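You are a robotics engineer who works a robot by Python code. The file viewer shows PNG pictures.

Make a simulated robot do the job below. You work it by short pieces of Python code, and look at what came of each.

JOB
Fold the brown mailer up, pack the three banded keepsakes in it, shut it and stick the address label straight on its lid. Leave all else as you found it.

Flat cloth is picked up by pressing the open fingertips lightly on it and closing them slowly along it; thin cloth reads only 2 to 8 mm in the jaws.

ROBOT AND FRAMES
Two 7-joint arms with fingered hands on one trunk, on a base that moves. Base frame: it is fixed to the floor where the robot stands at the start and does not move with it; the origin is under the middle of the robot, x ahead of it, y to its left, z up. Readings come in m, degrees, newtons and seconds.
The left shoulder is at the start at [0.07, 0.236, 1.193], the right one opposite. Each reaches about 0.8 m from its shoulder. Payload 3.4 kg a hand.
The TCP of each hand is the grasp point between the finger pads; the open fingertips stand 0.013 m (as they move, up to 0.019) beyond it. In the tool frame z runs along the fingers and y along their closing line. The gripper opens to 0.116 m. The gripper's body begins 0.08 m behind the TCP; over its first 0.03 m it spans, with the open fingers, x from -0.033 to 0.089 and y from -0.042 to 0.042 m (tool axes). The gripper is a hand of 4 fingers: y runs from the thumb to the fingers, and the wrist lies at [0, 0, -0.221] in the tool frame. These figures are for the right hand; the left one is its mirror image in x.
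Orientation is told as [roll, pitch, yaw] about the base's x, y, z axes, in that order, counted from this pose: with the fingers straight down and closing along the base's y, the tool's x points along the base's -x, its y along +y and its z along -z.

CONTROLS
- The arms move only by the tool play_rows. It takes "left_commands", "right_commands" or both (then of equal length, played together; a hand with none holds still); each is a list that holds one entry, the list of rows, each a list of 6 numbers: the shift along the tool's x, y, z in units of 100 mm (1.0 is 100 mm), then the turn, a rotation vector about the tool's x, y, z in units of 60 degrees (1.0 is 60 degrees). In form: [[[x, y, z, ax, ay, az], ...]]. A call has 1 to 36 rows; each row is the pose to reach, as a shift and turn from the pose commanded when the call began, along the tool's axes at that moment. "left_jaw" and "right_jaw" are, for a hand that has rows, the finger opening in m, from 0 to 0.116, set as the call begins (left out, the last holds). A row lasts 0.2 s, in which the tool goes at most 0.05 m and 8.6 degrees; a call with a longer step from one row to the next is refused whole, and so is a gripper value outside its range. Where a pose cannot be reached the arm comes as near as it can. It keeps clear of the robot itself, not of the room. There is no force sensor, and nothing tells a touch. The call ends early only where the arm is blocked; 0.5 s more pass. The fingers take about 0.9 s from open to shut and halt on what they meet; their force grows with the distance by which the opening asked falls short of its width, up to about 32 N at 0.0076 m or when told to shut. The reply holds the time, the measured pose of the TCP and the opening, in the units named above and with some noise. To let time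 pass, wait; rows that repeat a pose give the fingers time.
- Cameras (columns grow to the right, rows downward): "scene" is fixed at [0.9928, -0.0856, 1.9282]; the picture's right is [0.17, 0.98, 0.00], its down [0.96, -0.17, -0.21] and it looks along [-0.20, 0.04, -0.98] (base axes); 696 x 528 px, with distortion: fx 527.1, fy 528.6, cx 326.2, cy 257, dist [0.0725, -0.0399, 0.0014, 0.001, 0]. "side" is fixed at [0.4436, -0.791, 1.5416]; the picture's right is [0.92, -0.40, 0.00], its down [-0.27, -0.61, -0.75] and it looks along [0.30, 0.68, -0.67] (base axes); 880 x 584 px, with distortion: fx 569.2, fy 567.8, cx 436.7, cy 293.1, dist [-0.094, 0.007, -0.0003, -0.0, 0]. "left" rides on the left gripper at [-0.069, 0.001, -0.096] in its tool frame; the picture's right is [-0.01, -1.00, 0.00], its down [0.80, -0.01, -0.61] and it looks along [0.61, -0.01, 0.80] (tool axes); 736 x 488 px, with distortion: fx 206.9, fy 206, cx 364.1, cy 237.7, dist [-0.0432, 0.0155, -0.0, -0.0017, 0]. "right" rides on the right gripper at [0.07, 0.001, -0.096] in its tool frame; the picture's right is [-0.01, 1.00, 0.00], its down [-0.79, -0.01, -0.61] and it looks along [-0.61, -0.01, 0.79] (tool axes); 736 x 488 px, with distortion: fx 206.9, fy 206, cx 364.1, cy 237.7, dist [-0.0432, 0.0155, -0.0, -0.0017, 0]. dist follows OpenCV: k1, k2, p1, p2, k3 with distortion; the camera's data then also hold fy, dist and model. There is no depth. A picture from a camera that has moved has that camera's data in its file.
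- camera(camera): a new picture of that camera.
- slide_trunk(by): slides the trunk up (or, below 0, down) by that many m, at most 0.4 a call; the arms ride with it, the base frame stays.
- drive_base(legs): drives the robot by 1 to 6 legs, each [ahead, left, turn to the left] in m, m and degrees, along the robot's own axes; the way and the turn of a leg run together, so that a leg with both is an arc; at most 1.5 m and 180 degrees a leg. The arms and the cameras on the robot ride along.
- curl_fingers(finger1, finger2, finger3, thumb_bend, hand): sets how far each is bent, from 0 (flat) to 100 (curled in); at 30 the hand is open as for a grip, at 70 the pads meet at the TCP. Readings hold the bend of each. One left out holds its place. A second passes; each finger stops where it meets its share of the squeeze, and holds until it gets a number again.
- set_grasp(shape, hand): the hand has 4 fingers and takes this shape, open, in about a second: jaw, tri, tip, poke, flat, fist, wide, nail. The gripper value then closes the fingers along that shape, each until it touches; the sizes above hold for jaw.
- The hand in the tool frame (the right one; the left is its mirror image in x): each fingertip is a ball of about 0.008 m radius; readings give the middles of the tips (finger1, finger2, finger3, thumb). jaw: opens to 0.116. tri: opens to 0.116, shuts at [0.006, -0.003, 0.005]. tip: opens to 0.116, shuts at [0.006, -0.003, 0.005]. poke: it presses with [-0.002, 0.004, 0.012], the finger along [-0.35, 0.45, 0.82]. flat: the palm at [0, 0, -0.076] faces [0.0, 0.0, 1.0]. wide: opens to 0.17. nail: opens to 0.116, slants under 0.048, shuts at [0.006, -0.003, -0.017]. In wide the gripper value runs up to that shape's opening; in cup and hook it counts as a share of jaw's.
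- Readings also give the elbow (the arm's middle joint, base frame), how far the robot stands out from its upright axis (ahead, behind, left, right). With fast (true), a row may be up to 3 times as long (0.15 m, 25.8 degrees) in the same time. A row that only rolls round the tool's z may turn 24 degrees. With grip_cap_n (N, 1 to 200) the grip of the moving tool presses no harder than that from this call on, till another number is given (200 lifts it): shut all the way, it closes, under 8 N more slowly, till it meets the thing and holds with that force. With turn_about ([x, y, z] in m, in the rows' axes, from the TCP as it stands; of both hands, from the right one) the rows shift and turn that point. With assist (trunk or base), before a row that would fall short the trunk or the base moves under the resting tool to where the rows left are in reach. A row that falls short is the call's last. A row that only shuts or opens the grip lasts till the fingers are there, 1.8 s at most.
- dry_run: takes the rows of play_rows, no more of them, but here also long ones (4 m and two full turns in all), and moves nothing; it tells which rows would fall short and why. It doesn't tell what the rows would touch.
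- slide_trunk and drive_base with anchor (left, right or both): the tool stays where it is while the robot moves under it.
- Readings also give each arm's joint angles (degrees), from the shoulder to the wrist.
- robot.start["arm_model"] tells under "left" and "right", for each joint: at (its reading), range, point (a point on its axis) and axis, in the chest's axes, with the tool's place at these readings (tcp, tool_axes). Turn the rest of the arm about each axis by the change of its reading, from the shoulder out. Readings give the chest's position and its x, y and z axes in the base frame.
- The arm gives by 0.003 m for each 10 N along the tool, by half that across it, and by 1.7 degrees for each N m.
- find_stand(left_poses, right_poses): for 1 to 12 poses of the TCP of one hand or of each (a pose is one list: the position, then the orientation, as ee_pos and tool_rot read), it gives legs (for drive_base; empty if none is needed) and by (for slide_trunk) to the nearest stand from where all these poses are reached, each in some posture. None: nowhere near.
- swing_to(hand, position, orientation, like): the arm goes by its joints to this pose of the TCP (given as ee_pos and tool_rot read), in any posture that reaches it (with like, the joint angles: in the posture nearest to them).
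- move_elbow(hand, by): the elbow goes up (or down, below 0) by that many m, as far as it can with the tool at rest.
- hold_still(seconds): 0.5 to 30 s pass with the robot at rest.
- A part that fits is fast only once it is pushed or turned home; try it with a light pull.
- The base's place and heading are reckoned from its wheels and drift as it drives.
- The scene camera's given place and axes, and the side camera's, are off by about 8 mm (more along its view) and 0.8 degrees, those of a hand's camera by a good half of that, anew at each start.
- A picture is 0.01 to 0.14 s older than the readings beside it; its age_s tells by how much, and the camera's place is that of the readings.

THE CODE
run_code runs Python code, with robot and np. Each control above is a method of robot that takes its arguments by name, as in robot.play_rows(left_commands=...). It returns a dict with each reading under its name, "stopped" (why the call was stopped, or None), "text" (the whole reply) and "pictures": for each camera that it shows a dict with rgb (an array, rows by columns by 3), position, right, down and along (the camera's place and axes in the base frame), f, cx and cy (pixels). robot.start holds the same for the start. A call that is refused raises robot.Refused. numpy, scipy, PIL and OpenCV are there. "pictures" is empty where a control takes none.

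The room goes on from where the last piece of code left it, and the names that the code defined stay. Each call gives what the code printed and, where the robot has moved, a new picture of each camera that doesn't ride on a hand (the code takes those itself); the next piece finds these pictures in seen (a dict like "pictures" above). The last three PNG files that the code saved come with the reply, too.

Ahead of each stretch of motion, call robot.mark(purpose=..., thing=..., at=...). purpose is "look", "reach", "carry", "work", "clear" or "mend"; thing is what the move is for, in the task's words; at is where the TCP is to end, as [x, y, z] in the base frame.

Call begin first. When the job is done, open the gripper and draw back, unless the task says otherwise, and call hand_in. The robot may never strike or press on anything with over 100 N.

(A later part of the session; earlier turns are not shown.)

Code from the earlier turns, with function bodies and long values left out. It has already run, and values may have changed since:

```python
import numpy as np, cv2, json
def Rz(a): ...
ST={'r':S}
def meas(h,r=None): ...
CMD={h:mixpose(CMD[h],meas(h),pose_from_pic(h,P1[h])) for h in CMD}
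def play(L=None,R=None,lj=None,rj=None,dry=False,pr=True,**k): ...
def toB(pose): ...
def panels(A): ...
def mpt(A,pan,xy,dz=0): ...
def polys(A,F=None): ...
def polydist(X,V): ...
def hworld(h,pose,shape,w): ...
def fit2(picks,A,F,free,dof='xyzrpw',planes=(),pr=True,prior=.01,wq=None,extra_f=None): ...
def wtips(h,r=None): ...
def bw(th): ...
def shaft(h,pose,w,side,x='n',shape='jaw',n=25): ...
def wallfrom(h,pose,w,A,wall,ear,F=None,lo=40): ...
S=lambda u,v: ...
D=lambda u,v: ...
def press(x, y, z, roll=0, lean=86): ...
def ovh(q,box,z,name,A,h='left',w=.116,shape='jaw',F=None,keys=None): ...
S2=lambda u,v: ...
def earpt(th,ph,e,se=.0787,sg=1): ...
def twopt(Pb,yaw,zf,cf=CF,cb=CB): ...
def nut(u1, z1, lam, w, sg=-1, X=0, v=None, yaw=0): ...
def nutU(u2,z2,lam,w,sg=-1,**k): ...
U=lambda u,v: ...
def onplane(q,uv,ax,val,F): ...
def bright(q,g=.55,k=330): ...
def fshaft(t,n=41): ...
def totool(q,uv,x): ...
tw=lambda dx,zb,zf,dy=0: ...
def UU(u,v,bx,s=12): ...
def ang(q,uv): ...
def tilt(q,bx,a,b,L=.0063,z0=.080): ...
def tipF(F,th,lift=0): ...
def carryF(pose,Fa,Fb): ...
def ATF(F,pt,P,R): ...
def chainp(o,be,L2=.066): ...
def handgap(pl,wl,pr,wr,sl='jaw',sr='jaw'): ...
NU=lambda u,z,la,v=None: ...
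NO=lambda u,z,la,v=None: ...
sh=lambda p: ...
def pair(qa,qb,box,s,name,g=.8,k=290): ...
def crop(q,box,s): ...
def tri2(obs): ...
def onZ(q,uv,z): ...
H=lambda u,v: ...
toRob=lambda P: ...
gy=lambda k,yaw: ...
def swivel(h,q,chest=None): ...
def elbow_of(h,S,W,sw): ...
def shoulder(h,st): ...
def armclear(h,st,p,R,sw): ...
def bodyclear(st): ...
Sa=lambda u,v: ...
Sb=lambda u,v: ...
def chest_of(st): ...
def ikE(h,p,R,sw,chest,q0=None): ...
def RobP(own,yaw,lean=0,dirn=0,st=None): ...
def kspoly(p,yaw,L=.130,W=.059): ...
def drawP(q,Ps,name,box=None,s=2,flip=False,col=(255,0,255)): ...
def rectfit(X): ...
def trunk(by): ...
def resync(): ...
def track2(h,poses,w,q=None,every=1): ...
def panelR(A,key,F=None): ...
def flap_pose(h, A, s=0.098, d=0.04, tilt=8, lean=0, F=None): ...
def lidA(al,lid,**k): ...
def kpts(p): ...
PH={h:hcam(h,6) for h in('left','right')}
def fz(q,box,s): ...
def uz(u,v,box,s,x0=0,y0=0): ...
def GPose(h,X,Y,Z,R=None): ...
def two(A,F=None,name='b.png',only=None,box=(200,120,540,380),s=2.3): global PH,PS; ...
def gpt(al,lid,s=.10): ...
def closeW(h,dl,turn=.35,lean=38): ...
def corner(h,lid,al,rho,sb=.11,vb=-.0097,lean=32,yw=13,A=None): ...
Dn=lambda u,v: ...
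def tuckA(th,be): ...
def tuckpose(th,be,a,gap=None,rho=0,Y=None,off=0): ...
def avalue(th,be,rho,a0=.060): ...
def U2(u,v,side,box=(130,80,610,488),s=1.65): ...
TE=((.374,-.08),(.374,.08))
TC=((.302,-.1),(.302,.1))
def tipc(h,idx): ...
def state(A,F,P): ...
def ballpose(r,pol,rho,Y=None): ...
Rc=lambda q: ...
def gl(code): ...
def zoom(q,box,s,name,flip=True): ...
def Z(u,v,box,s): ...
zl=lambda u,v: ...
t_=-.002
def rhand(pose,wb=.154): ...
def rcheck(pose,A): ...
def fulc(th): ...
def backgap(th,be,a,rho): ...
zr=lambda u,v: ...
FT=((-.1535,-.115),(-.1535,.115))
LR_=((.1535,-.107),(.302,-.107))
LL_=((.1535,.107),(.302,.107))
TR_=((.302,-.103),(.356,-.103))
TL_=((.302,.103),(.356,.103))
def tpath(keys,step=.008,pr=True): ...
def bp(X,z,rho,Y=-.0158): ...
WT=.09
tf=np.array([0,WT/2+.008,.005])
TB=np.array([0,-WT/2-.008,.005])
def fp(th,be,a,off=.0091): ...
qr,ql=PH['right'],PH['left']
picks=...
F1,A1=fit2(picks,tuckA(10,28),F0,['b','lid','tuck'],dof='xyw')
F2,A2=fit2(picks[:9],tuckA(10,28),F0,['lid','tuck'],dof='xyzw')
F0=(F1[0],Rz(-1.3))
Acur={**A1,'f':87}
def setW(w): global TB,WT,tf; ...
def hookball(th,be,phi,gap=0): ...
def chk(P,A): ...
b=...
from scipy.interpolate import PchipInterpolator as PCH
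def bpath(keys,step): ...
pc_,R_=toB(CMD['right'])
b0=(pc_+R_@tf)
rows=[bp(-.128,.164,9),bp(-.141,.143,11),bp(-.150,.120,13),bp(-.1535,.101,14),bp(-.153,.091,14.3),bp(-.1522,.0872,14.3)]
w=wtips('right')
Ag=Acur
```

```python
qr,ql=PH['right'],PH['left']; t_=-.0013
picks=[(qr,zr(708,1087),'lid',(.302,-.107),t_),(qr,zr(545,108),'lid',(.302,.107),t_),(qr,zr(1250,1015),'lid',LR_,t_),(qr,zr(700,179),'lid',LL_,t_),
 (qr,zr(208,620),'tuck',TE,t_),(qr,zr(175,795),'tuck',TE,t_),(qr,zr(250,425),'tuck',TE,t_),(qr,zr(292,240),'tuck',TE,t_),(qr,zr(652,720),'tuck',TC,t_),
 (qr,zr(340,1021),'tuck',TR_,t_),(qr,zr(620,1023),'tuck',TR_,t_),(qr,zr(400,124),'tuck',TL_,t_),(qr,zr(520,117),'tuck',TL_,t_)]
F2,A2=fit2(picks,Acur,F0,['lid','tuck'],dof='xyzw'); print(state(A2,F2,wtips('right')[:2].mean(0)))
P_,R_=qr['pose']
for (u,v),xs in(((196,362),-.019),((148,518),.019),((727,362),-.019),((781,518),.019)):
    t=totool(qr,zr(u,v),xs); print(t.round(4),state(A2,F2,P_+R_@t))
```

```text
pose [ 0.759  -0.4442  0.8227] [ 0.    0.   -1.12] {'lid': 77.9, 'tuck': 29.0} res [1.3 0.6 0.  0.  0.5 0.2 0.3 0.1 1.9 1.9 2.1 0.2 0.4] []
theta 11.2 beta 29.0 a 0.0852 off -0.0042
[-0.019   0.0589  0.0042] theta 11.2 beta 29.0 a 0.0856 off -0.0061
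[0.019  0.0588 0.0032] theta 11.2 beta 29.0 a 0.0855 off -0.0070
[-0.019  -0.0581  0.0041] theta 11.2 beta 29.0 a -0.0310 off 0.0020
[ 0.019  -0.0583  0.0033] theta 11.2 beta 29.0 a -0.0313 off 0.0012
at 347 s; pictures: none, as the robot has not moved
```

```python
F0=(F2[0]*[1,1,0]+[0,0,.8225],Rz(-1.2)); Acur={**A2}; TRK=np.array([-.0011,-.0025])
def hk(th,be,rho,lam,gap=0,phi=None):
    phi=76-((be-th)-17.8)+(rho-14.3) if phi is None else phi; b=hookball(th,be,phi,gap)+[.007*lam,0]-TRK; return (b[0],b[1],rho)
pc_,R_=toB(CMD['right']); b0=(pc_+R_@tf); print(b0.round(4))
keys=[(b0[0],b0[2],14.3),hk(11.2,29,14.3,0,.0015),hk(13.8,37,14.3,.3),hk(18.5,41,13.3,.4),hk(24,47,12.3,.5),hk(27.5,55,13,.6)]
print(np.round(keys,4))
def bpath2(keys,steps):
    K=np.array(keys,float); s=np.r_[0,np.cumsum(steps)]; f=PCH(s,K,axis=0); return [bp(*f(x)) for x in range(1,int(s[-1])+1)]
rows=bpath2(keys,[1,3,3,3,2])
robot.mark(purpose='work',thing="brown mailer's tuck flap",at=rows[-1][0].round(3).tolist())
play(R=rows)
w=wtips('right'); print(((w-F0[0])@F0[1]).round(4),ST['r']['right_fingertips'],ST['r']['right_bend'])
Ag=tuckA(27.5,55); two(Ag,box=(130,80,610,488),s=1.65,only=['lid','tuck','b','f']); print(state(Ag,F0,w[:2].mean(0)))
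zoom(PH['right'],(230,130,630,488),3.2,'a.png')
```

```text
[-0.1526 -0.0153  0.0872]
[[-0.1526  0.0872 14.3   ]
 [-0.1483  0.0874 14.3   ]
 [-0.1411  0.088  14.3   ]
 [-0.1373  0.1007 13.3   ]
 [-0.1313  0.1135 12.3   ]
 [-0.1243  0.1164 13.    ]]
left B [0.1031 0.0343 0.076 ] err mm [0.2 1.1 1.5] rot [0.3 0.2 0.1] open 0.1151 q [  84.    6. -119.   68.  -84.   61.  -28.]
right B [-0.0705 -0.0131  0.1335] err mm [-1.6  2.7 -0.8] rot [0.  0.2 0.3] open 0.1 q [ 103.   11. -127.  125. -113.   61.  119.]
t 350.2 stopped None
[[-0.1262 -0.0325  0.1156]
 [-0.1265  0.0057  0.1158]
 [-0.0126  0.0062  0.1416]
 [-0.0129 -0.032   0.1414]] [[0.0191, 0.0584, 0.0051], [-0.0191, 0.0585, 0.0049], [-0.019, -0.0583, 0.0049], [0.0192, -0.0578, 0.005]] [35.0, 36.0, 36.0, 36.0]
theta 27.5 beta 55.0 a 0.0754 off -0.0047
at 350 s; pictures: scene, side, b.png, c.png, a.png
```

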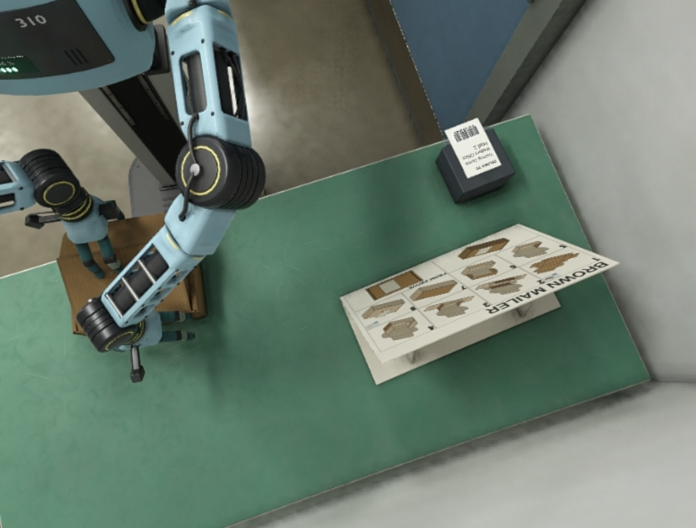

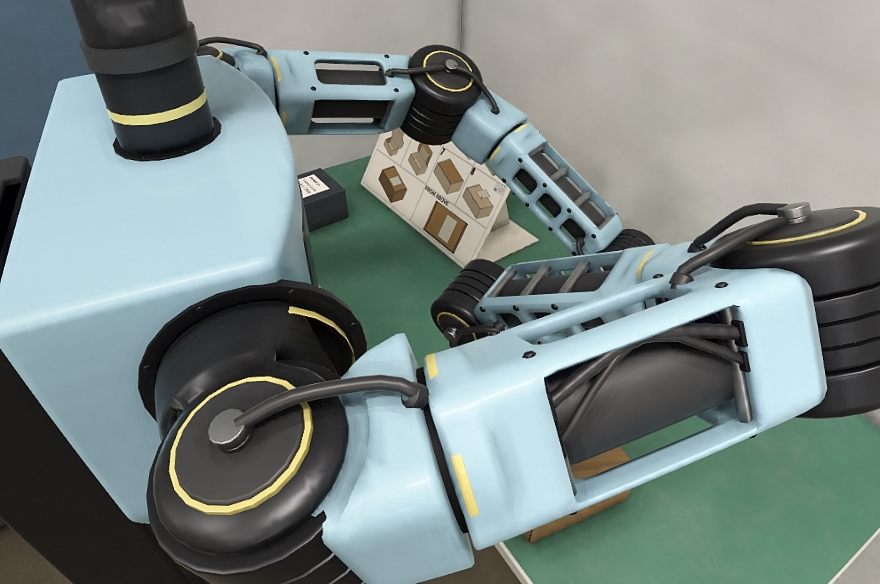

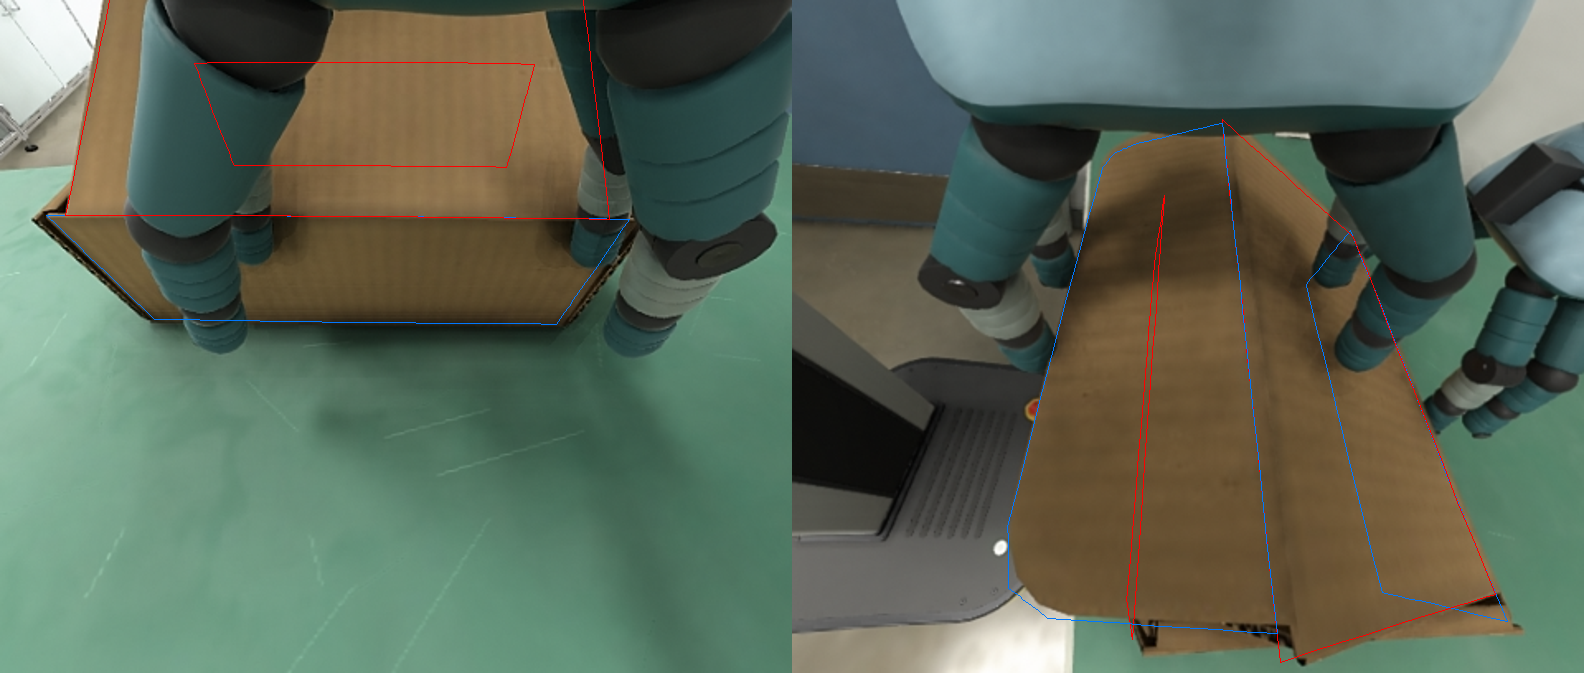

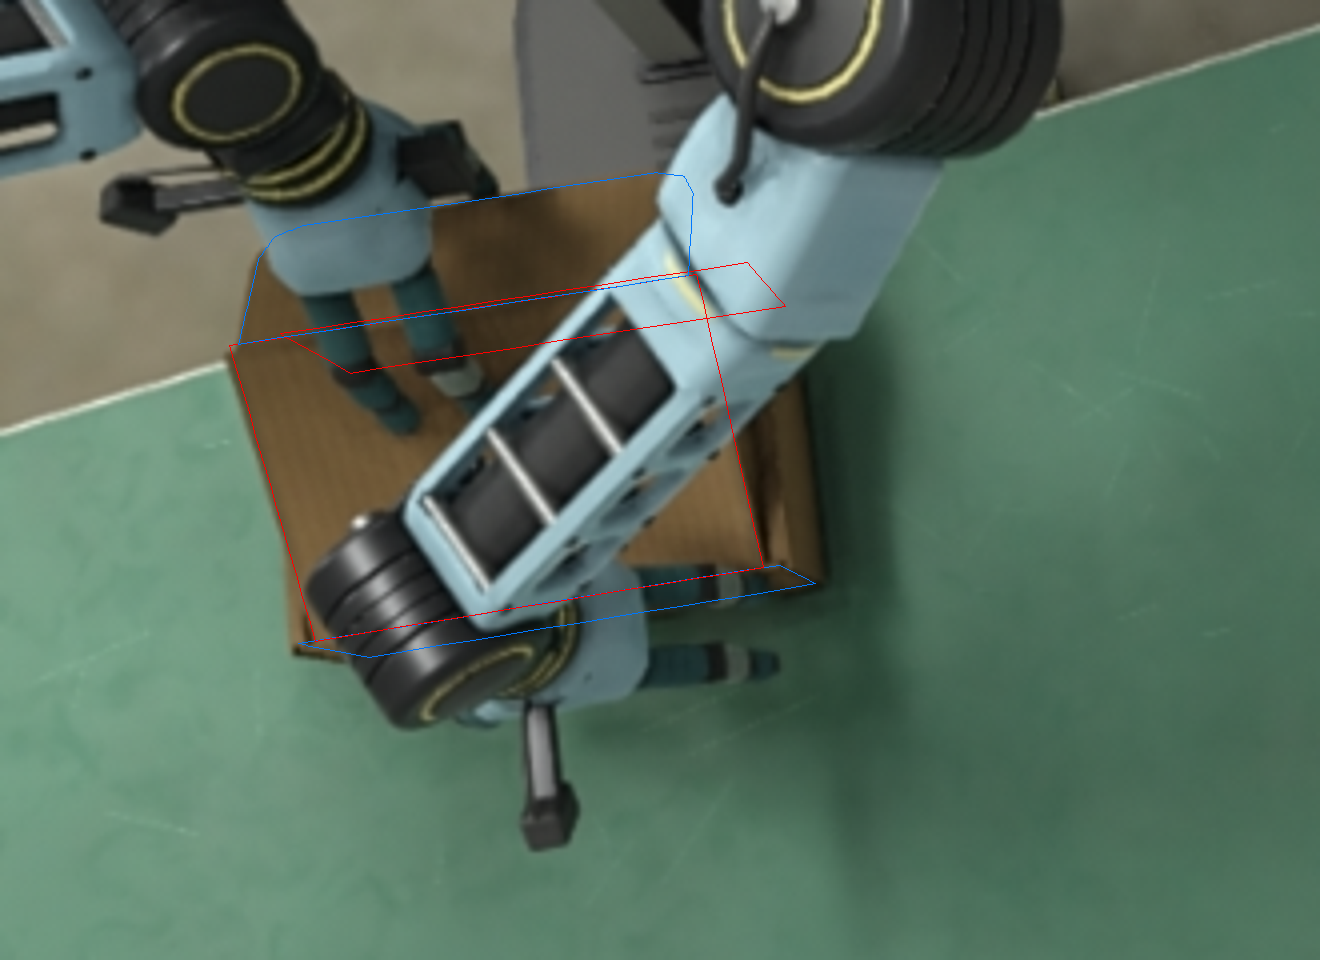

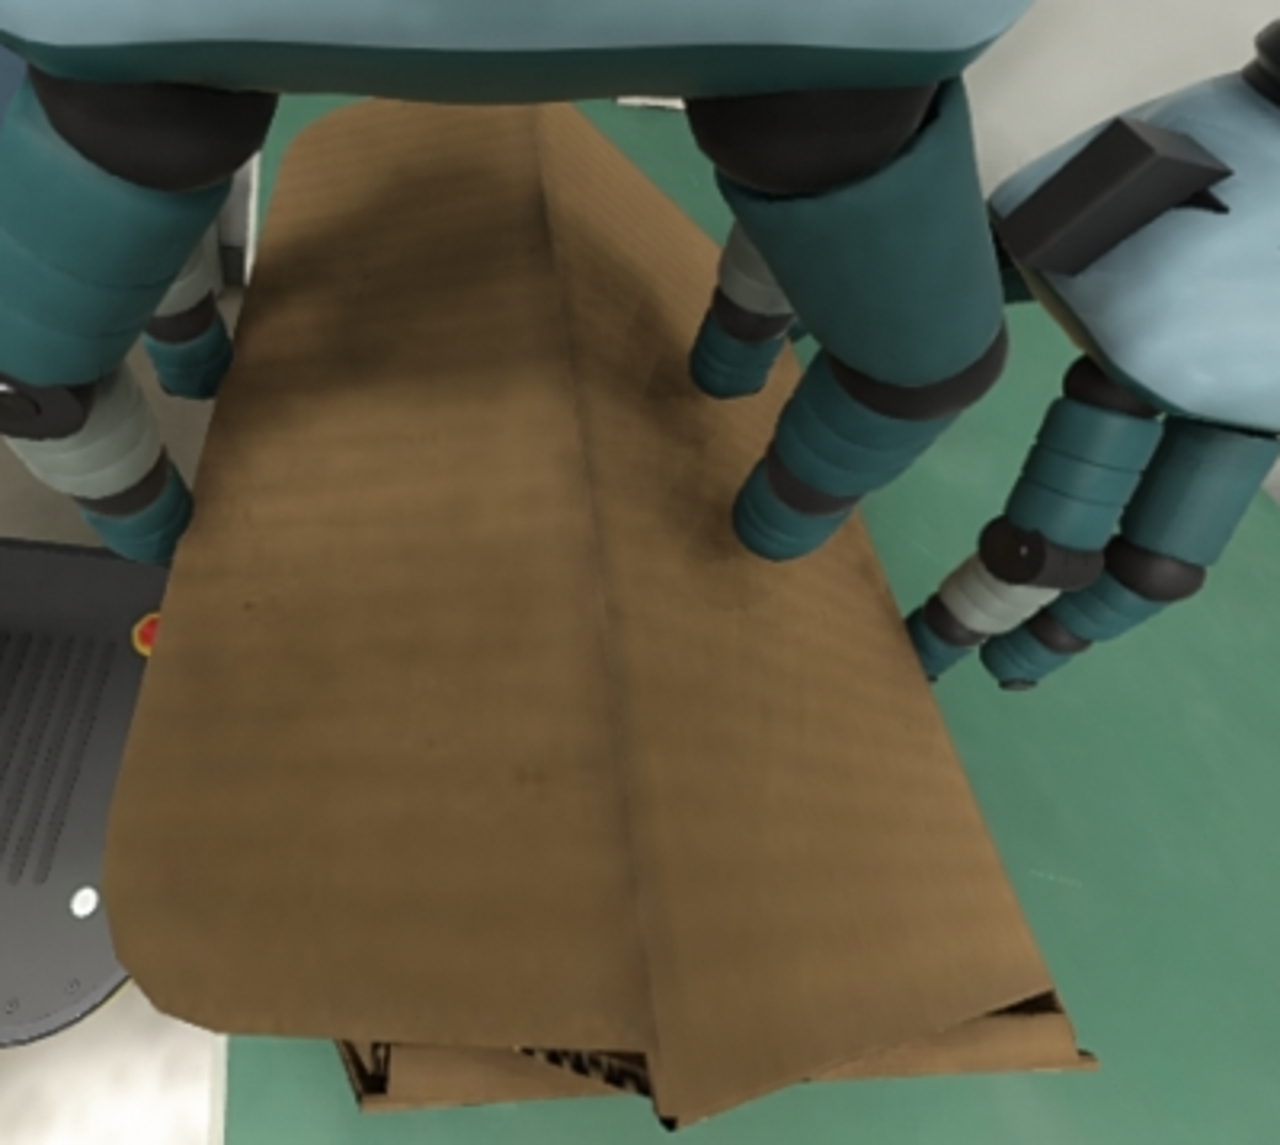

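```python
qr,ql=PH['right'],PH['left']
picks=[(qr,zr(679,1132),'lid',(.302,-.107),t_),(qr,zr(1053,988),'lid',(.1535,-.107),t_),(qr,zr(600,131),'lid',LL_,t_),(qr,zr(700,229),'lid',LL_,t_),
 (qr,zr(160,610),'tuck',TE,t_),(qr,zr(117,795),'tuck',TE,t_),(qr,zr(206,425),'tuck',TE,t_),(qr,zr(258,240),'tuck',TE,t_),(qr,zr(615,690),'tuck',TC,t_),(qr,zr(545,200),'tuck',TC,t_),
 (qr,zr(260,1034),'tuck',TR_,t_),(qr,zr(620,1051),'tuck',TR_,t_),(qr,zr(362,104),'tuck',TL_,t_)]
F2,A2=fit2(picks,tuckA(28,52),F0,['lid','tuck'],dof='xyzw'); print(state(A2,F2,wtips('right')[:2].mean(0)), ((F2[0]-F0[0])@F0[1]).round(4))
picks+=[(ql,U2(151,322,'left'),'b',(.0757,-.115),t_),(ql,U2(564,329,'left'),'b',(.0757,.115),t_),(ql,U2(67,212,'left'),'lid',(.1535,-.107),t_),(ql,U2(103,10,'left'),'lid',LR_,t_)]
F1,A1=fit2(picks,tuckA(28,52),F0,['b','lid','tuck'],dof='xyw'); print(state(A1,F1,wtips('right')[:2].mean(0)), ((F1[0]-F0[0])@F0[1]).round(4))
print(((wtips('left')-F1[0])@F1[1]).round(4))
```

```text
pose [ 0.7605 -0.4438  0.8217] [ 0.    0.   -1.07] {'lid': 60.1, 'tuck': 53.5} res [1.3 0.2 0.1 0.2 0.4 0.6 0.9 0.3 1.2 0.1 2.6 2.8 1. ] []
theta 29.0 beta 53.5 a 0.0796 off 0.0002 [ 0.0015  0.0005 -0.0008]
pose [ 0.7611 -0.4434  0.8225] [ 0.    0.   -1.16] {'b': 92.9, 'lid': 57.4, 'tuck': 56.5} res [1.  2.  1.2 0.6 0.3 0.7 1.  0.5 1.4 0.1 1.8 2.6 1.8 1.6 2.7 1.2 1.4] []
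theta 29.7 beta 56.5 a 0.0796 off -0.0003 [0.002  0.0009 0.    ]
[[ 0.1204  0.0995  0.0714]
 [ 0.082   0.0988  0.0712]
 [ 0.0817 -0.0323  0.0715]
 [ 0.1202 -0.0323  0.0712]]
at 350 s; pictures: none, as the robot has not moved
```

```python
F0=(F1[0]-F1[1]@[.0003,0,0],Rz(-1.12)); Acur={**A1,'b':92}
pc_,R_=toB(CMD['right']); b0=(pc_+R_@tf); bm=(wtips('right')[:2].mean(0)-F0[0])@F0[1]
TH0,BE0,RH0,PH0=29.4,55.3,13,86
OFS=b0[[0,2]]-hookball(TH0,BE0,PH0); print(b0.round(4),bm.round(4),OFS.round(4))
def hk(th,be,rho,dl):
    phi=PH0-((be-th)-(BE0-TH0))+(rho-RH0); b=hookball(th,be,phi)+OFS+[dl,0]; A=tuckA(th,be)
    bb=b-(b0[[0,2]]-bm[[0,2]]); print(th,be,'phi %.0f'%phi,'ball',(bb-[dl,0]).round(4),'edge',mpt(A,'tuck',(.374,0))[[0,2]].round(4),chk(bp(*bb,rho),A)); return (b[0],b[1],rho)
keys=[hk(TH0,BE0,RH0,0),hk(31.2,65,12.2,.0005),hk(32.8,75,12.2,.0012),hk(34.2,86,11.8,.002)]
hk(35,97,10.5,.003); hk(35.3,110,8,.0035)
```

```text
[-0.1261 -0.0165  0.1164] [-0.1281 -0.0141  0.1157] [ 0.0029 -0.001 ]
29.4 55.3 phi 86 ball [-0.1281  0.1157] edge [-0.1212  0.1192] hands 68 mid-n/box | back-lid 3.2 | wx 0.272 wz 1.171
31.2 65 phi 77 ball [-0.121   0.1111] edge [-0.1139  0.1146] hands 61 mid-n/box | back-lid -1.3 | wx 0.283 wz 1.167
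32.8 75 phi 69 ball [-0.1125  0.1062] edge [-0.1052  0.1098] hands 53 mid-n/box | back-lid -3.2 | wx 0.292 wz 1.162
34.2 86 phi 59 ball [-0.1018  0.1009] edge [-0.0944  0.1046] hands 43 mid-n/box | back-lid -3.9 | wx 0.305 wz 1.156
35 97 phi 47 ball [-0.0901  0.0956] edge [-0.0825  0.0994] hands 31 mid-n/box | back-lid -3.8 | wx 0.323 wz 1.151
35.3 110 phi 32 ball [-0.0751  0.0904] edge [-0.0672  0.0941] hands 20 mid-n/prox-n | back-lid -3.0 | wx 0.349 wz 1.145
at 350 s; pictures: none, as the robot has not moved
```

```python
keys=[hk(TH0,BE0,RH0,0),hk(31.2,65,12.7,.0005),hk(32.8,75,13.3,.0012),hk(34.4,88,13.1,.002)]
rows=bpath2(keys,[2,2,3])
robot.mark(purpose='work',thing="brown mailer's tuck flap",at=rows[-1][0].round(3).tolist())
play(R=rows)
w=wtips('right'); print(((w-F0[0])@F0[1]).round(4),ST['r']['right_fingertips'],ST['r']['right_bend'])
Ag=tuckA(34.4,88); two(Ag,box=(130,80,610,488),s=1.65,only=['lid','tuck','b','f']); print(state(Ag,F0,w[:2].mean(0)))
zoom(PH['right'],(230,130,630,488),3.2,'a.png')
```

```text
29.4 55.3 phi 86 ball [-0.1281  0.1157] edge [-0.1212  0.1192] hands 68 mid-n/box | back-lid 3.2 | wx 0.272 wz 1.171
31.2 65 phi 78 ball [-0.121  0.111] edge [-0.1139  0.1146] hands 61 mid-n/box | back-lid -0.6 | wx 0.281 wz 1.167
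32.8 75 phi 70 ball [-0.1124  0.1061] edge [-0.1052  0.1098] hands 54 mid-n/box | back-lid -1.7 | wx 0.288 wz 1.162
34.4 88 phi 58 ball [-0.0997  0.0998] edge [-0.0923  0.1037] hands 42 mid-n/box | back-lid -2.1 | wx 0.302 wz 1.156
left B [0.1014 0.0332 0.0759] err mm [0.2 1.  1.4] rot [0.3 0.1 0.1] open 0.1152 q [  84.    6. -119.   68.  -84.   61.  -28.]
right B [-0.0403 -0.0128  0.1159] err mm [-0.1  3.  -2.6] rot [-0.  -0.1  0.4] open 0.0999 q [ 101.   11. -128.  118. -114.   58.  114.]
t 352.3 stopped None
[[-0.0943 -0.032   0.0986]
 [-0.0951  0.0057  0.0981]
 [ 0.0185  0.0069  0.1241]
 [ 0.0184 -0.0319  0.1258]] [[0.0188, 0.0566, 0.0045], [-0.0189, 0.0572, 0.0049], [-0.0193, -0.0593, 0.0055], [0.0195, -0.0593, 0.0037]] [36.0, 36.0, 35.0, 36.0]
theta 34.4 beta 88.0 a 0.0777 off 0.0013
at 352 s; pictures: scene, side, b.png, c.png, a.png
```

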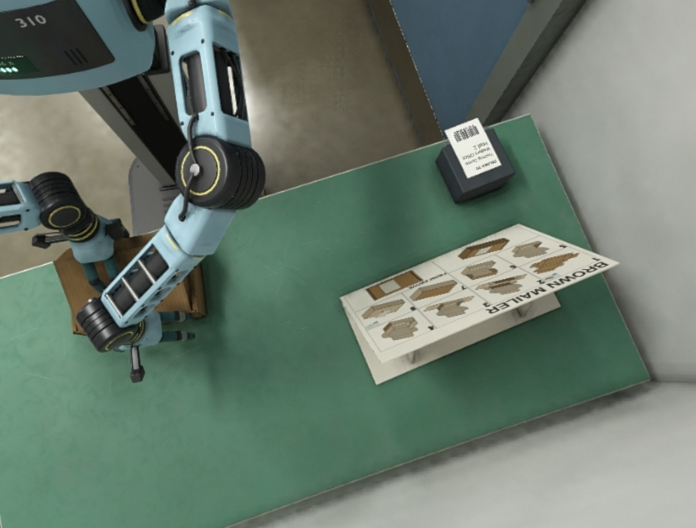

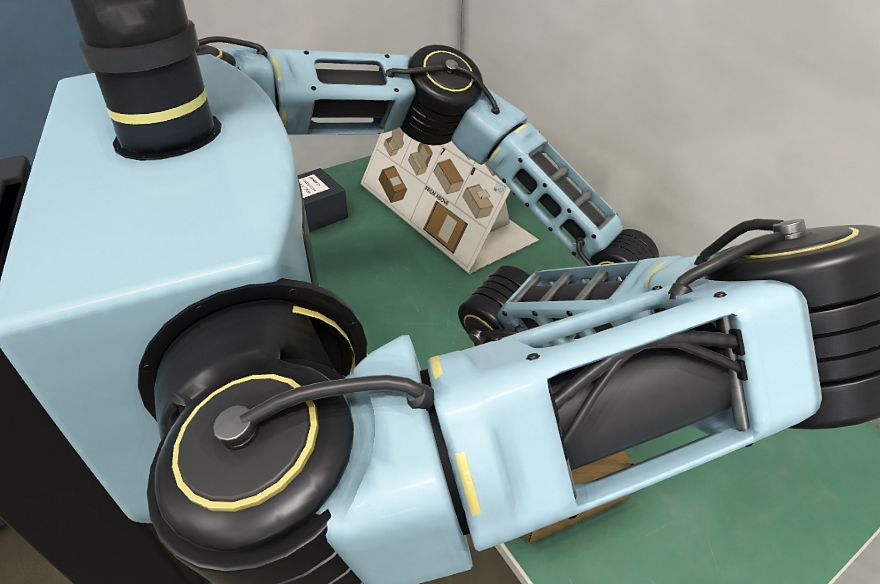

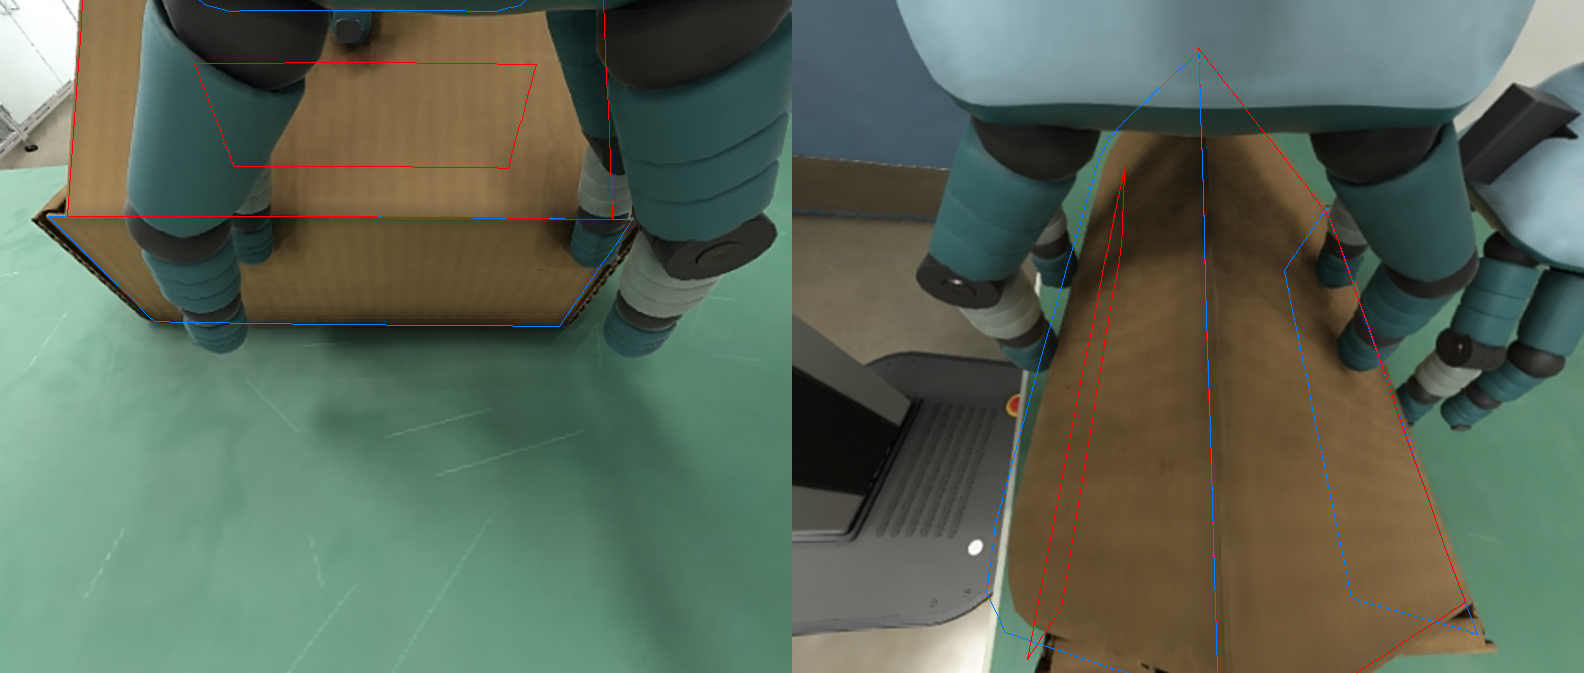

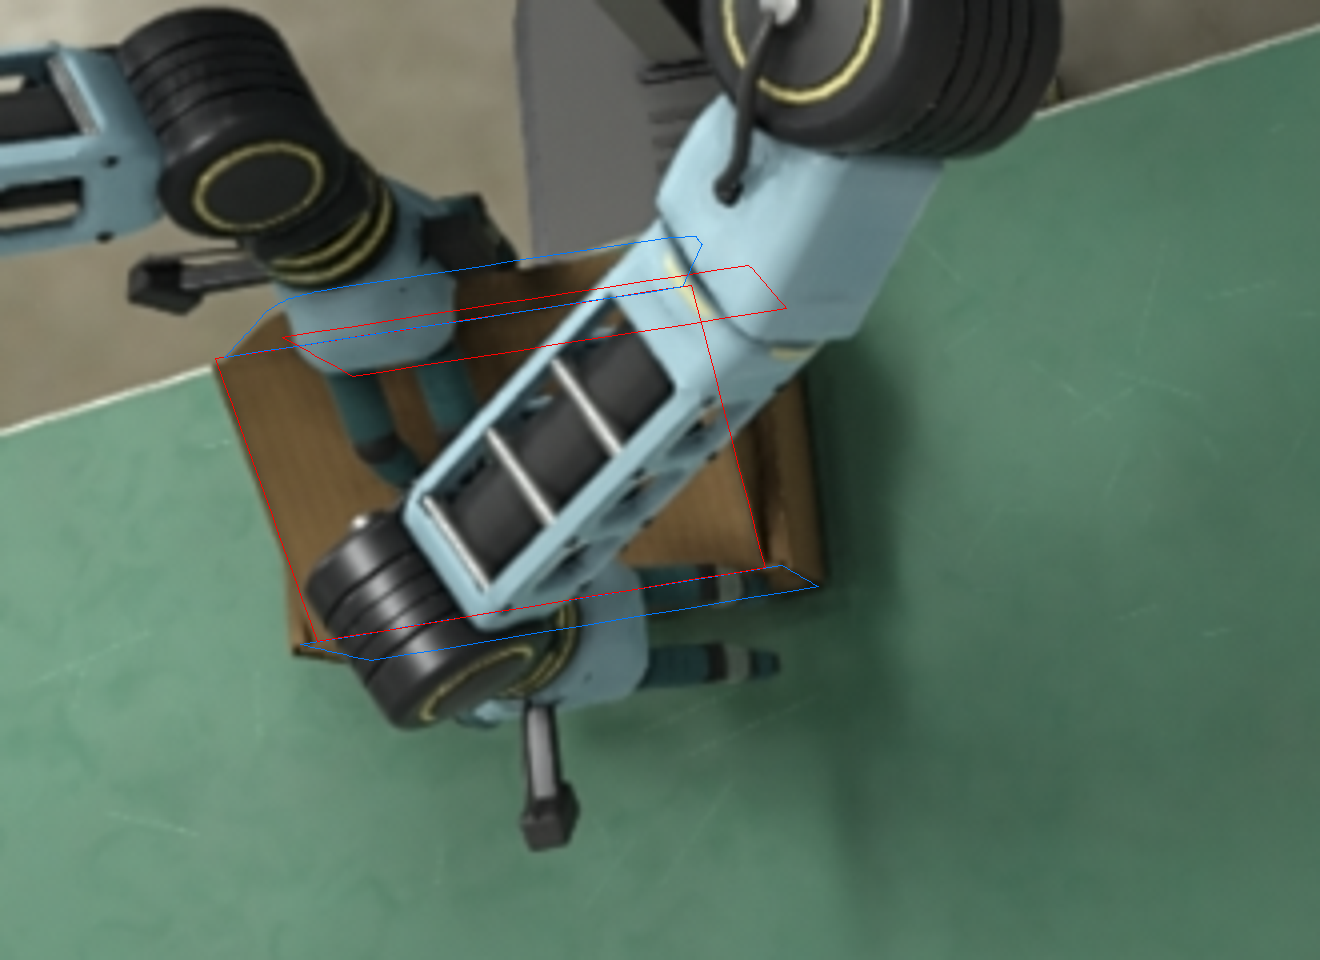

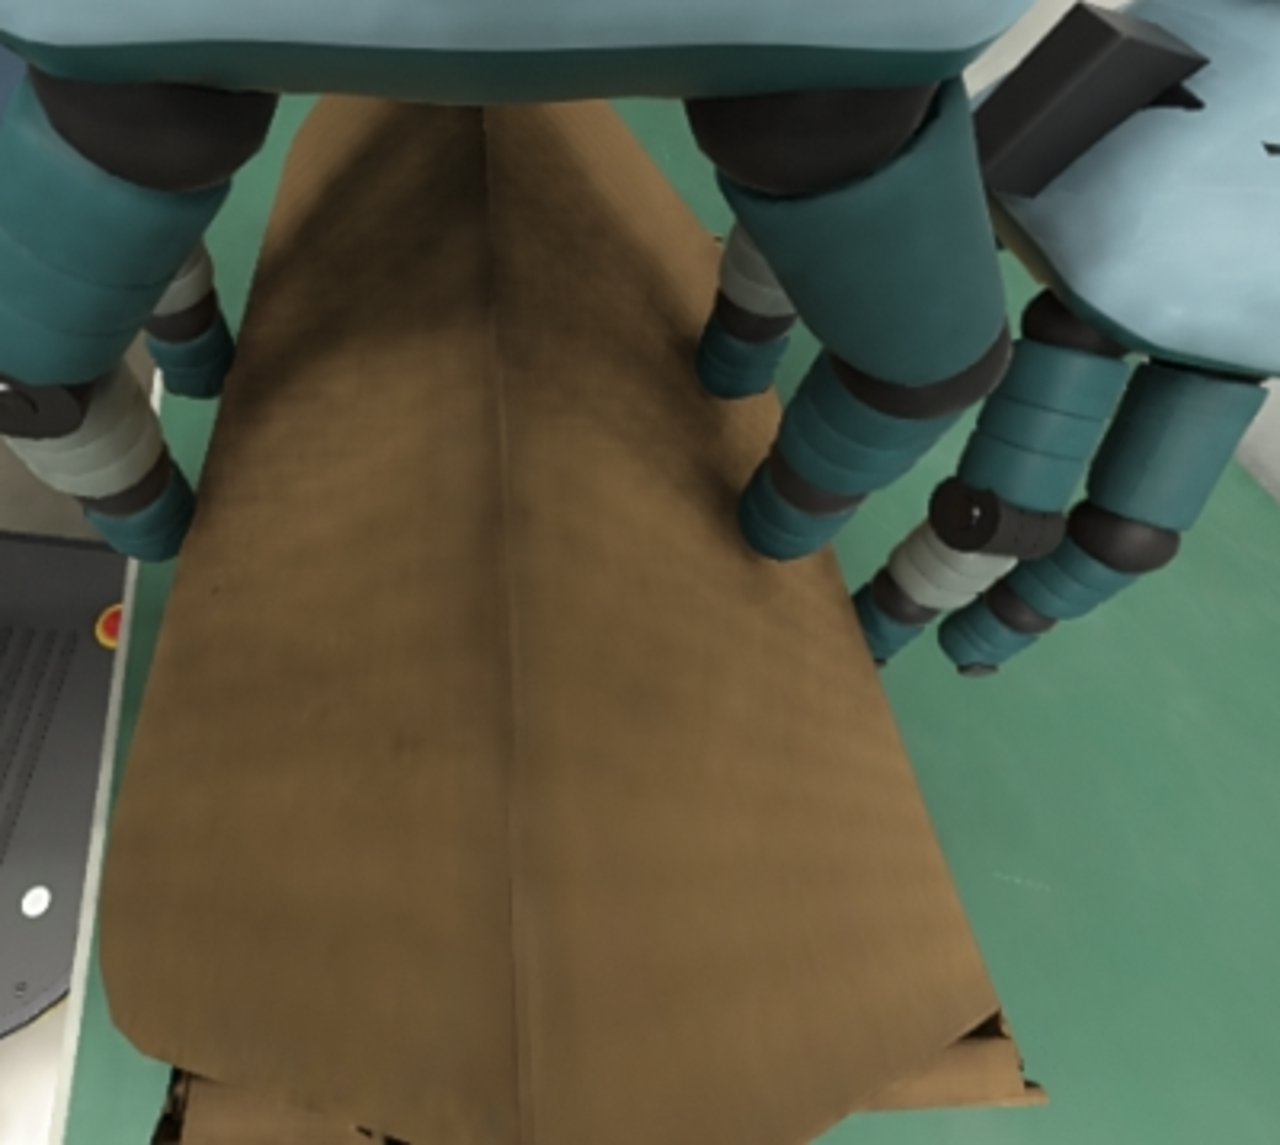

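```python
qr,ql=PH['right'],PH['left']
picks=[(qr,zr(998,1009),'lid',(.1535,-.107),t_),(qr,zr(830,1128),'lid',LR_,t_),(qr,zr(625,119),'lid',LL_,t_),(qr,zr(700,218),'lid',LL_,t_),
 (qr,zr(168,610),'tuck',TE,t_),(qr,zr(119,795),'tuck',TE,t_),(qr,zr(213,425),'tuck',TE,t_),(qr,zr(265,240),'tuck',TE,t_),(qr,zr(514,690),'tuck',TC,t_),(qr,zr(490,200),'tuck',TC,t_),(qr,zr(525,1100),'tuck',TC,t_),
 (qr,zr(200,1076),'tuck',TR_,t_),(qr,zr(400,1137),'tuck',TR_,t_),(qr,zr(312,110),'tuck',TL_,t_),(qr,zr(178,1085),'f',FT,0)]
F2,A2=fit2(picks,tuckA(34.4,90),F0,['lid','tuck','f'],dof='xyzw'); print(state(A2,F2,wtips('right')[:2].mean(0)), ((F2[0]-F0[0])@F0[1]).round(4))
picks+=[(ql,U2(151,322,'left'),'b',(.0757,-.115),t_),(ql,U2(564,329,'left'),'b',(.0757,.115),t_),(ql,U2(67,212,'left'),'lid',(.1535,-.107),t_),(ql,U2(77,10,'left'),'lid',LR_,t_)]
F1,A1=fit2(picks,tuckA(34.4,90),F0,['b','lid','tuck','f'],dof='xyw'); print(state(A1,F1,wtips('right')[:2].mean(0)), ((F1[0]-F0[0])@F0[1]).round(4))
for F_,A_ in((F1,A1),(F2,A2)): print({n:((F_[0]+F_[1]@mpt(A_,k,(x,-.015))-F0[0])@F0[1])[[0,2]].round(4) for n,k,x in(('edge','tuck',.374),('crease','lid',.302),('hinge','lid',.1535),('front','f',-.1535))})
zoom(qr,(240,400,340,488),10,'a.png')
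```

```text
pose [ 0.7643 -0.4432  0.8208] [ 0.    0.   -1.53] {'lid': 53.5, 'tuck': 89.3, 'f': 88.6} res [0.2 1.  0.2 0.3 0.4 0.2 0.8 0.5 0.8 0.4 0.6 0.2 0.5 0.8 0. ] []
theta 34.5 beta 89.3 a 0.0786 off -0.0042 [ 0.0035  0.0003 -0.0017]
pose [ 0.761  -0.4425  0.8225] [ 0.    0.   -1.57] {'b': 91.5, 'lid': 53.0, 'tuck': 92.0, 'f': 91.2} res [1.7 0.6 1.  0.  0.3 0.1 0.9 0.6 1.  0.3 0.4 0.2 1.2 1.8 0.  1.9 2.1 2.3 0.2] []
theta 35.5 beta 92.0 a 0.0810 off -0.0034 [0.0002 0.0009 0.    ]
{'edge': array([-0.0869,  0.1039]), 'crease': array([-0.0472,  0.164 ]), 'hinge': array([0.0737, 0.0778]), 'front': array([-0.0739,  0.0778])}
{'edge': array([-0.0874,  0.1014]), 'crease': array([-0.046 ,  0.1602]), 'hinge': array([0.0764, 0.0761]), 'front': array([-0.0741,  0.0761])}
at 352 s; pictures: a.png
```

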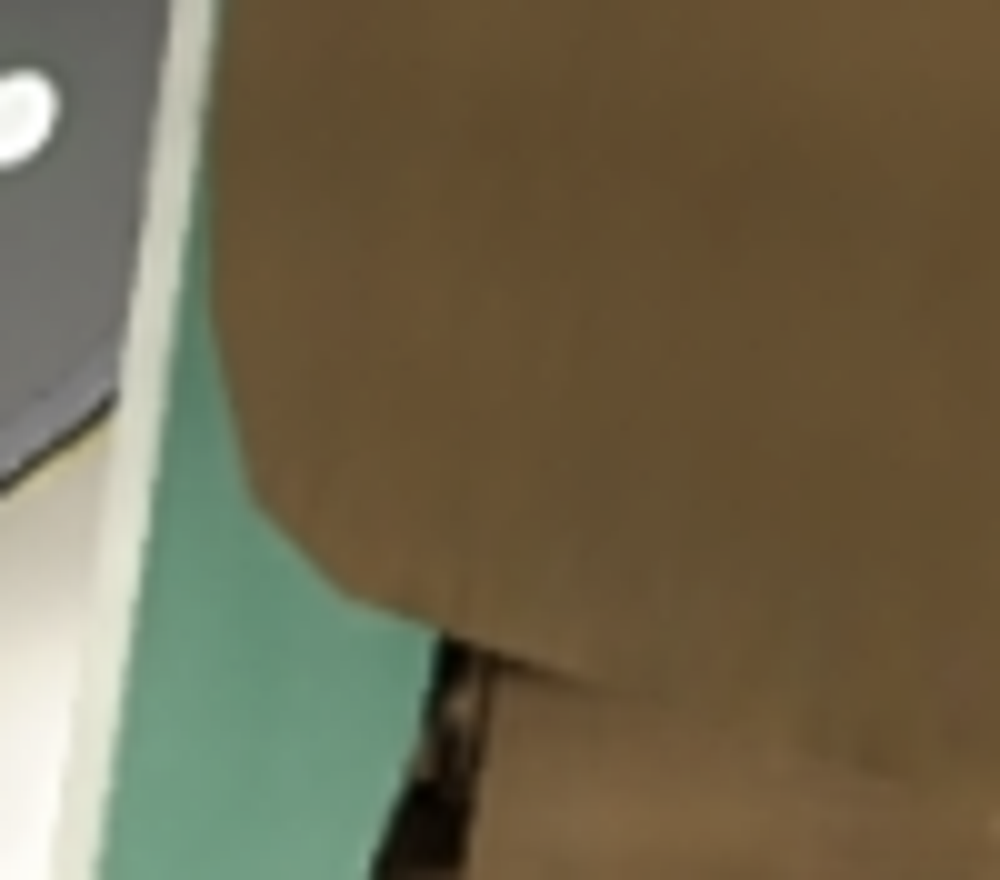

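```python
F0=(F0[0]+F0[1]@[.001,.0006,0],Rz(-1.35)); Acur={**A1,'b':91.5,'f':90}
pc_,R_=toB(CMD['right']); b0=(pc_+R_@tf); bm=(wtips('right')[:2].mean(0)-F0[0])@F0[1]
TH0,BE0,RH0,PH0=35.1,91,13.1,69
OFS=b0[[0,2]]-hookball(TH0,BE0,PH0); print(b0.round(4),bm.round(4),OFS.round(4))
def bpv(X,z,rho): return bp(X,z,rho,Y=-.0165)
keys=[hk(TH0,BE0,RH0,0),hk(37,103,10.5,.0003),hk(39,116,6.8,.0006)]
hk(39.5,121,5,.0006); hk(39.5,121,9,.0006)
keys+=[hk(39.6,103,8.5,0),hk(39.8,88,10,-.001),hk(40,72,10,-.002),hk(40,58,8,-.003)]
```

```text
[-0.0966 -0.0168  0.1005] [-0.0956 -0.0142  0.0983] [-0.0009  0.0007]
35.1 91 phi 69 ball [-0.0956  0.0983] edge [-0.0882  0.1035] hands 39 mid-n/box | back-lid -3.3 | wx 0.305 wz 1.154
37 103 phi 56 ball [-0.0819  0.0963] edge [-0.0742  0.1014] hands 26 mid-n/box | back-lid -2.5 | wx 0.330 wz 1.152
39 116 phi 42 ball [-0.066   0.0962] edge [-0.0579  0.1011] hands 11 mid-n/prox-n | back-lid 0.6 | wx 0.361 wz 1.150
39.5 121 phi 35 ball [-0.0598  0.0962] edge [-0.0516  0.101 ] hands 3 mid-n/prox-n | back-lid 1.8 | wx 0.374 wz 1.149
39.5 121 phi 39 ball [-0.0595  0.0957] edge [-0.0516  0.101 ] hands 6 mid-n/prox-n | back-lid 7.1 | wx 0.358 wz 1.151
39.6 103 phi 57 ball [-0.0808  0.1032] edge [-0.073   0.1081] hands 23 mid-n/box | back-lid -1.8 | wx 0.339 wz 1.158
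39.8 88 phi 74 ball [-0.096   0.1144] edge [-0.0884  0.1192] hands 36 mid-n/box | back-lid -1.7 | wx 0.316 wz 1.170
40 72 phi 90 ball [-0.1084  0.1306] edge [-0.1012  0.1351] hands 47 mid-n/box | back-lid 1.7 | wx 0.303 wz 1.186
40 58 phi 102 ball [-0.1157  0.1469] edge [-0.1086  0.151 ] hands 52 mid-n/box | back-lid 6.2 | wx 0.303 wz 1.201
at 352 s; pictures: none, as the robot has not moved
```

```python
keys=[hk(TH0,BE0,RH0,0),hk(37,104,10,.0003),hk(39,117.5,5.8,.0008),hk(39.6,104,8.3,0),hk(39.8,88,10,-.001),hk(40,72,9.5,-.002),hk(40,58,7,-.003),hk(40,49,5,-.005)]
rows=bpath2(keys,[3,3,2,2,2,2,1]); rows.insert(6,rows[5])
robot.mark(purpose='work',thing="brown mailer's tuck flap",at=rows[5][0].round(3).tolist())
play(R=rows)
w=wtips('right'); print(((w-F0[0])@F0[1]).round(4),ST['r']['right_fingertips'],ST['r']['right_bend'])
Ag=tuckA(40,60); two(Ag,box=(130,80,610,488),s=1.65,only=['lid','tuck','b','f']); print(state(Ag,F0,w[:2].mean(0)))
zoom(PH['right'],(230,130,630,488),3.2,'a.png')
```

```text
35.1 91 phi 69 ball [-0.0956  0.0983] edge [-0.0882  0.1035] hands 39 mid-n/box | back-lid -3.3 | wx 0.305 wz 1.154
37 104 phi 55 ball [-0.0808  0.0958] edge [-0.0731  0.1009] hands 25 mid-n/box | back-lid -2.9 | wx 0.333 wz 1.151
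39 117.5 phi 39 ball [-0.0642  0.0958] edge [-0.0561  0.1007] hands 8 mid-n/prox-n | back-lid 0.2 | wx 0.367 wz 1.149
39.6 104 phi 56 ball [-0.0797  0.1027] edge [-0.0719  0.1075] hands 22 mid-n/box | back-lid -1.8 | wx 0.340 wz 1.157
39.8 88 phi 74 ball [-0.096   0.1144] edge [-0.0884  0.1192] hands 36 mid-n/box | back-lid -1.7 | wx 0.316 wz 1.170
40 72 phi 89 ball [-0.1085  0.1306] edge [-0.1012  0.1351] hands 47 mid-n/box | back-lid 1.1 | wx 0.305 wz 1.186
40 58 phi 101 ball [-0.1158  0.147 ] edge [-0.1086  0.151 ] hands 52 mid-n/box | back-lid 4.9 | wx 0.307 wz 1.201
40 49 phi 108 ball [-0.1183  0.1583] edge [-0.1112  0.162 ] hands 56 mid-n/box | back-lid 7.8 | wx 0.310 wz 1.211
left B [0.1001 0.0329 0.0759] err mm [0.  0.9 1.4] rot [0.3 0.2 0.1] open 0.1152 q [  84.    6. -119.   68.  -84.   61.  -28.]
right B [-0.0666 -0.0137  0.1658] err mm [ 0.3  2.1 -4.7] rot [ 0.1 -0.  -0. ] open 0.1006 q [ 106.   16. -122.  122.  -96.   60.  105.]
t 356.1 stopped None
[[-0.1239 -0.0323  0.1564]
 [-0.1231  0.0049  0.156 ]
 [-0.007   0.0056  0.1655]
 [-0.0082 -0.0328  0.166 ]] [[0.0187, 0.0579, 0.0043], [-0.0185, 0.0572, 0.0049], [-0.0193, -0.0593, 0.0055], [0.0191, -0.0582, 0.0049]] [36.0, 35.0, 35.0, 35.0]
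theta 40.0 beta 60.0 a 0.0842 off -0.0125
at 356 s; pictures: scene, side, b.png, c.png, a.png
```

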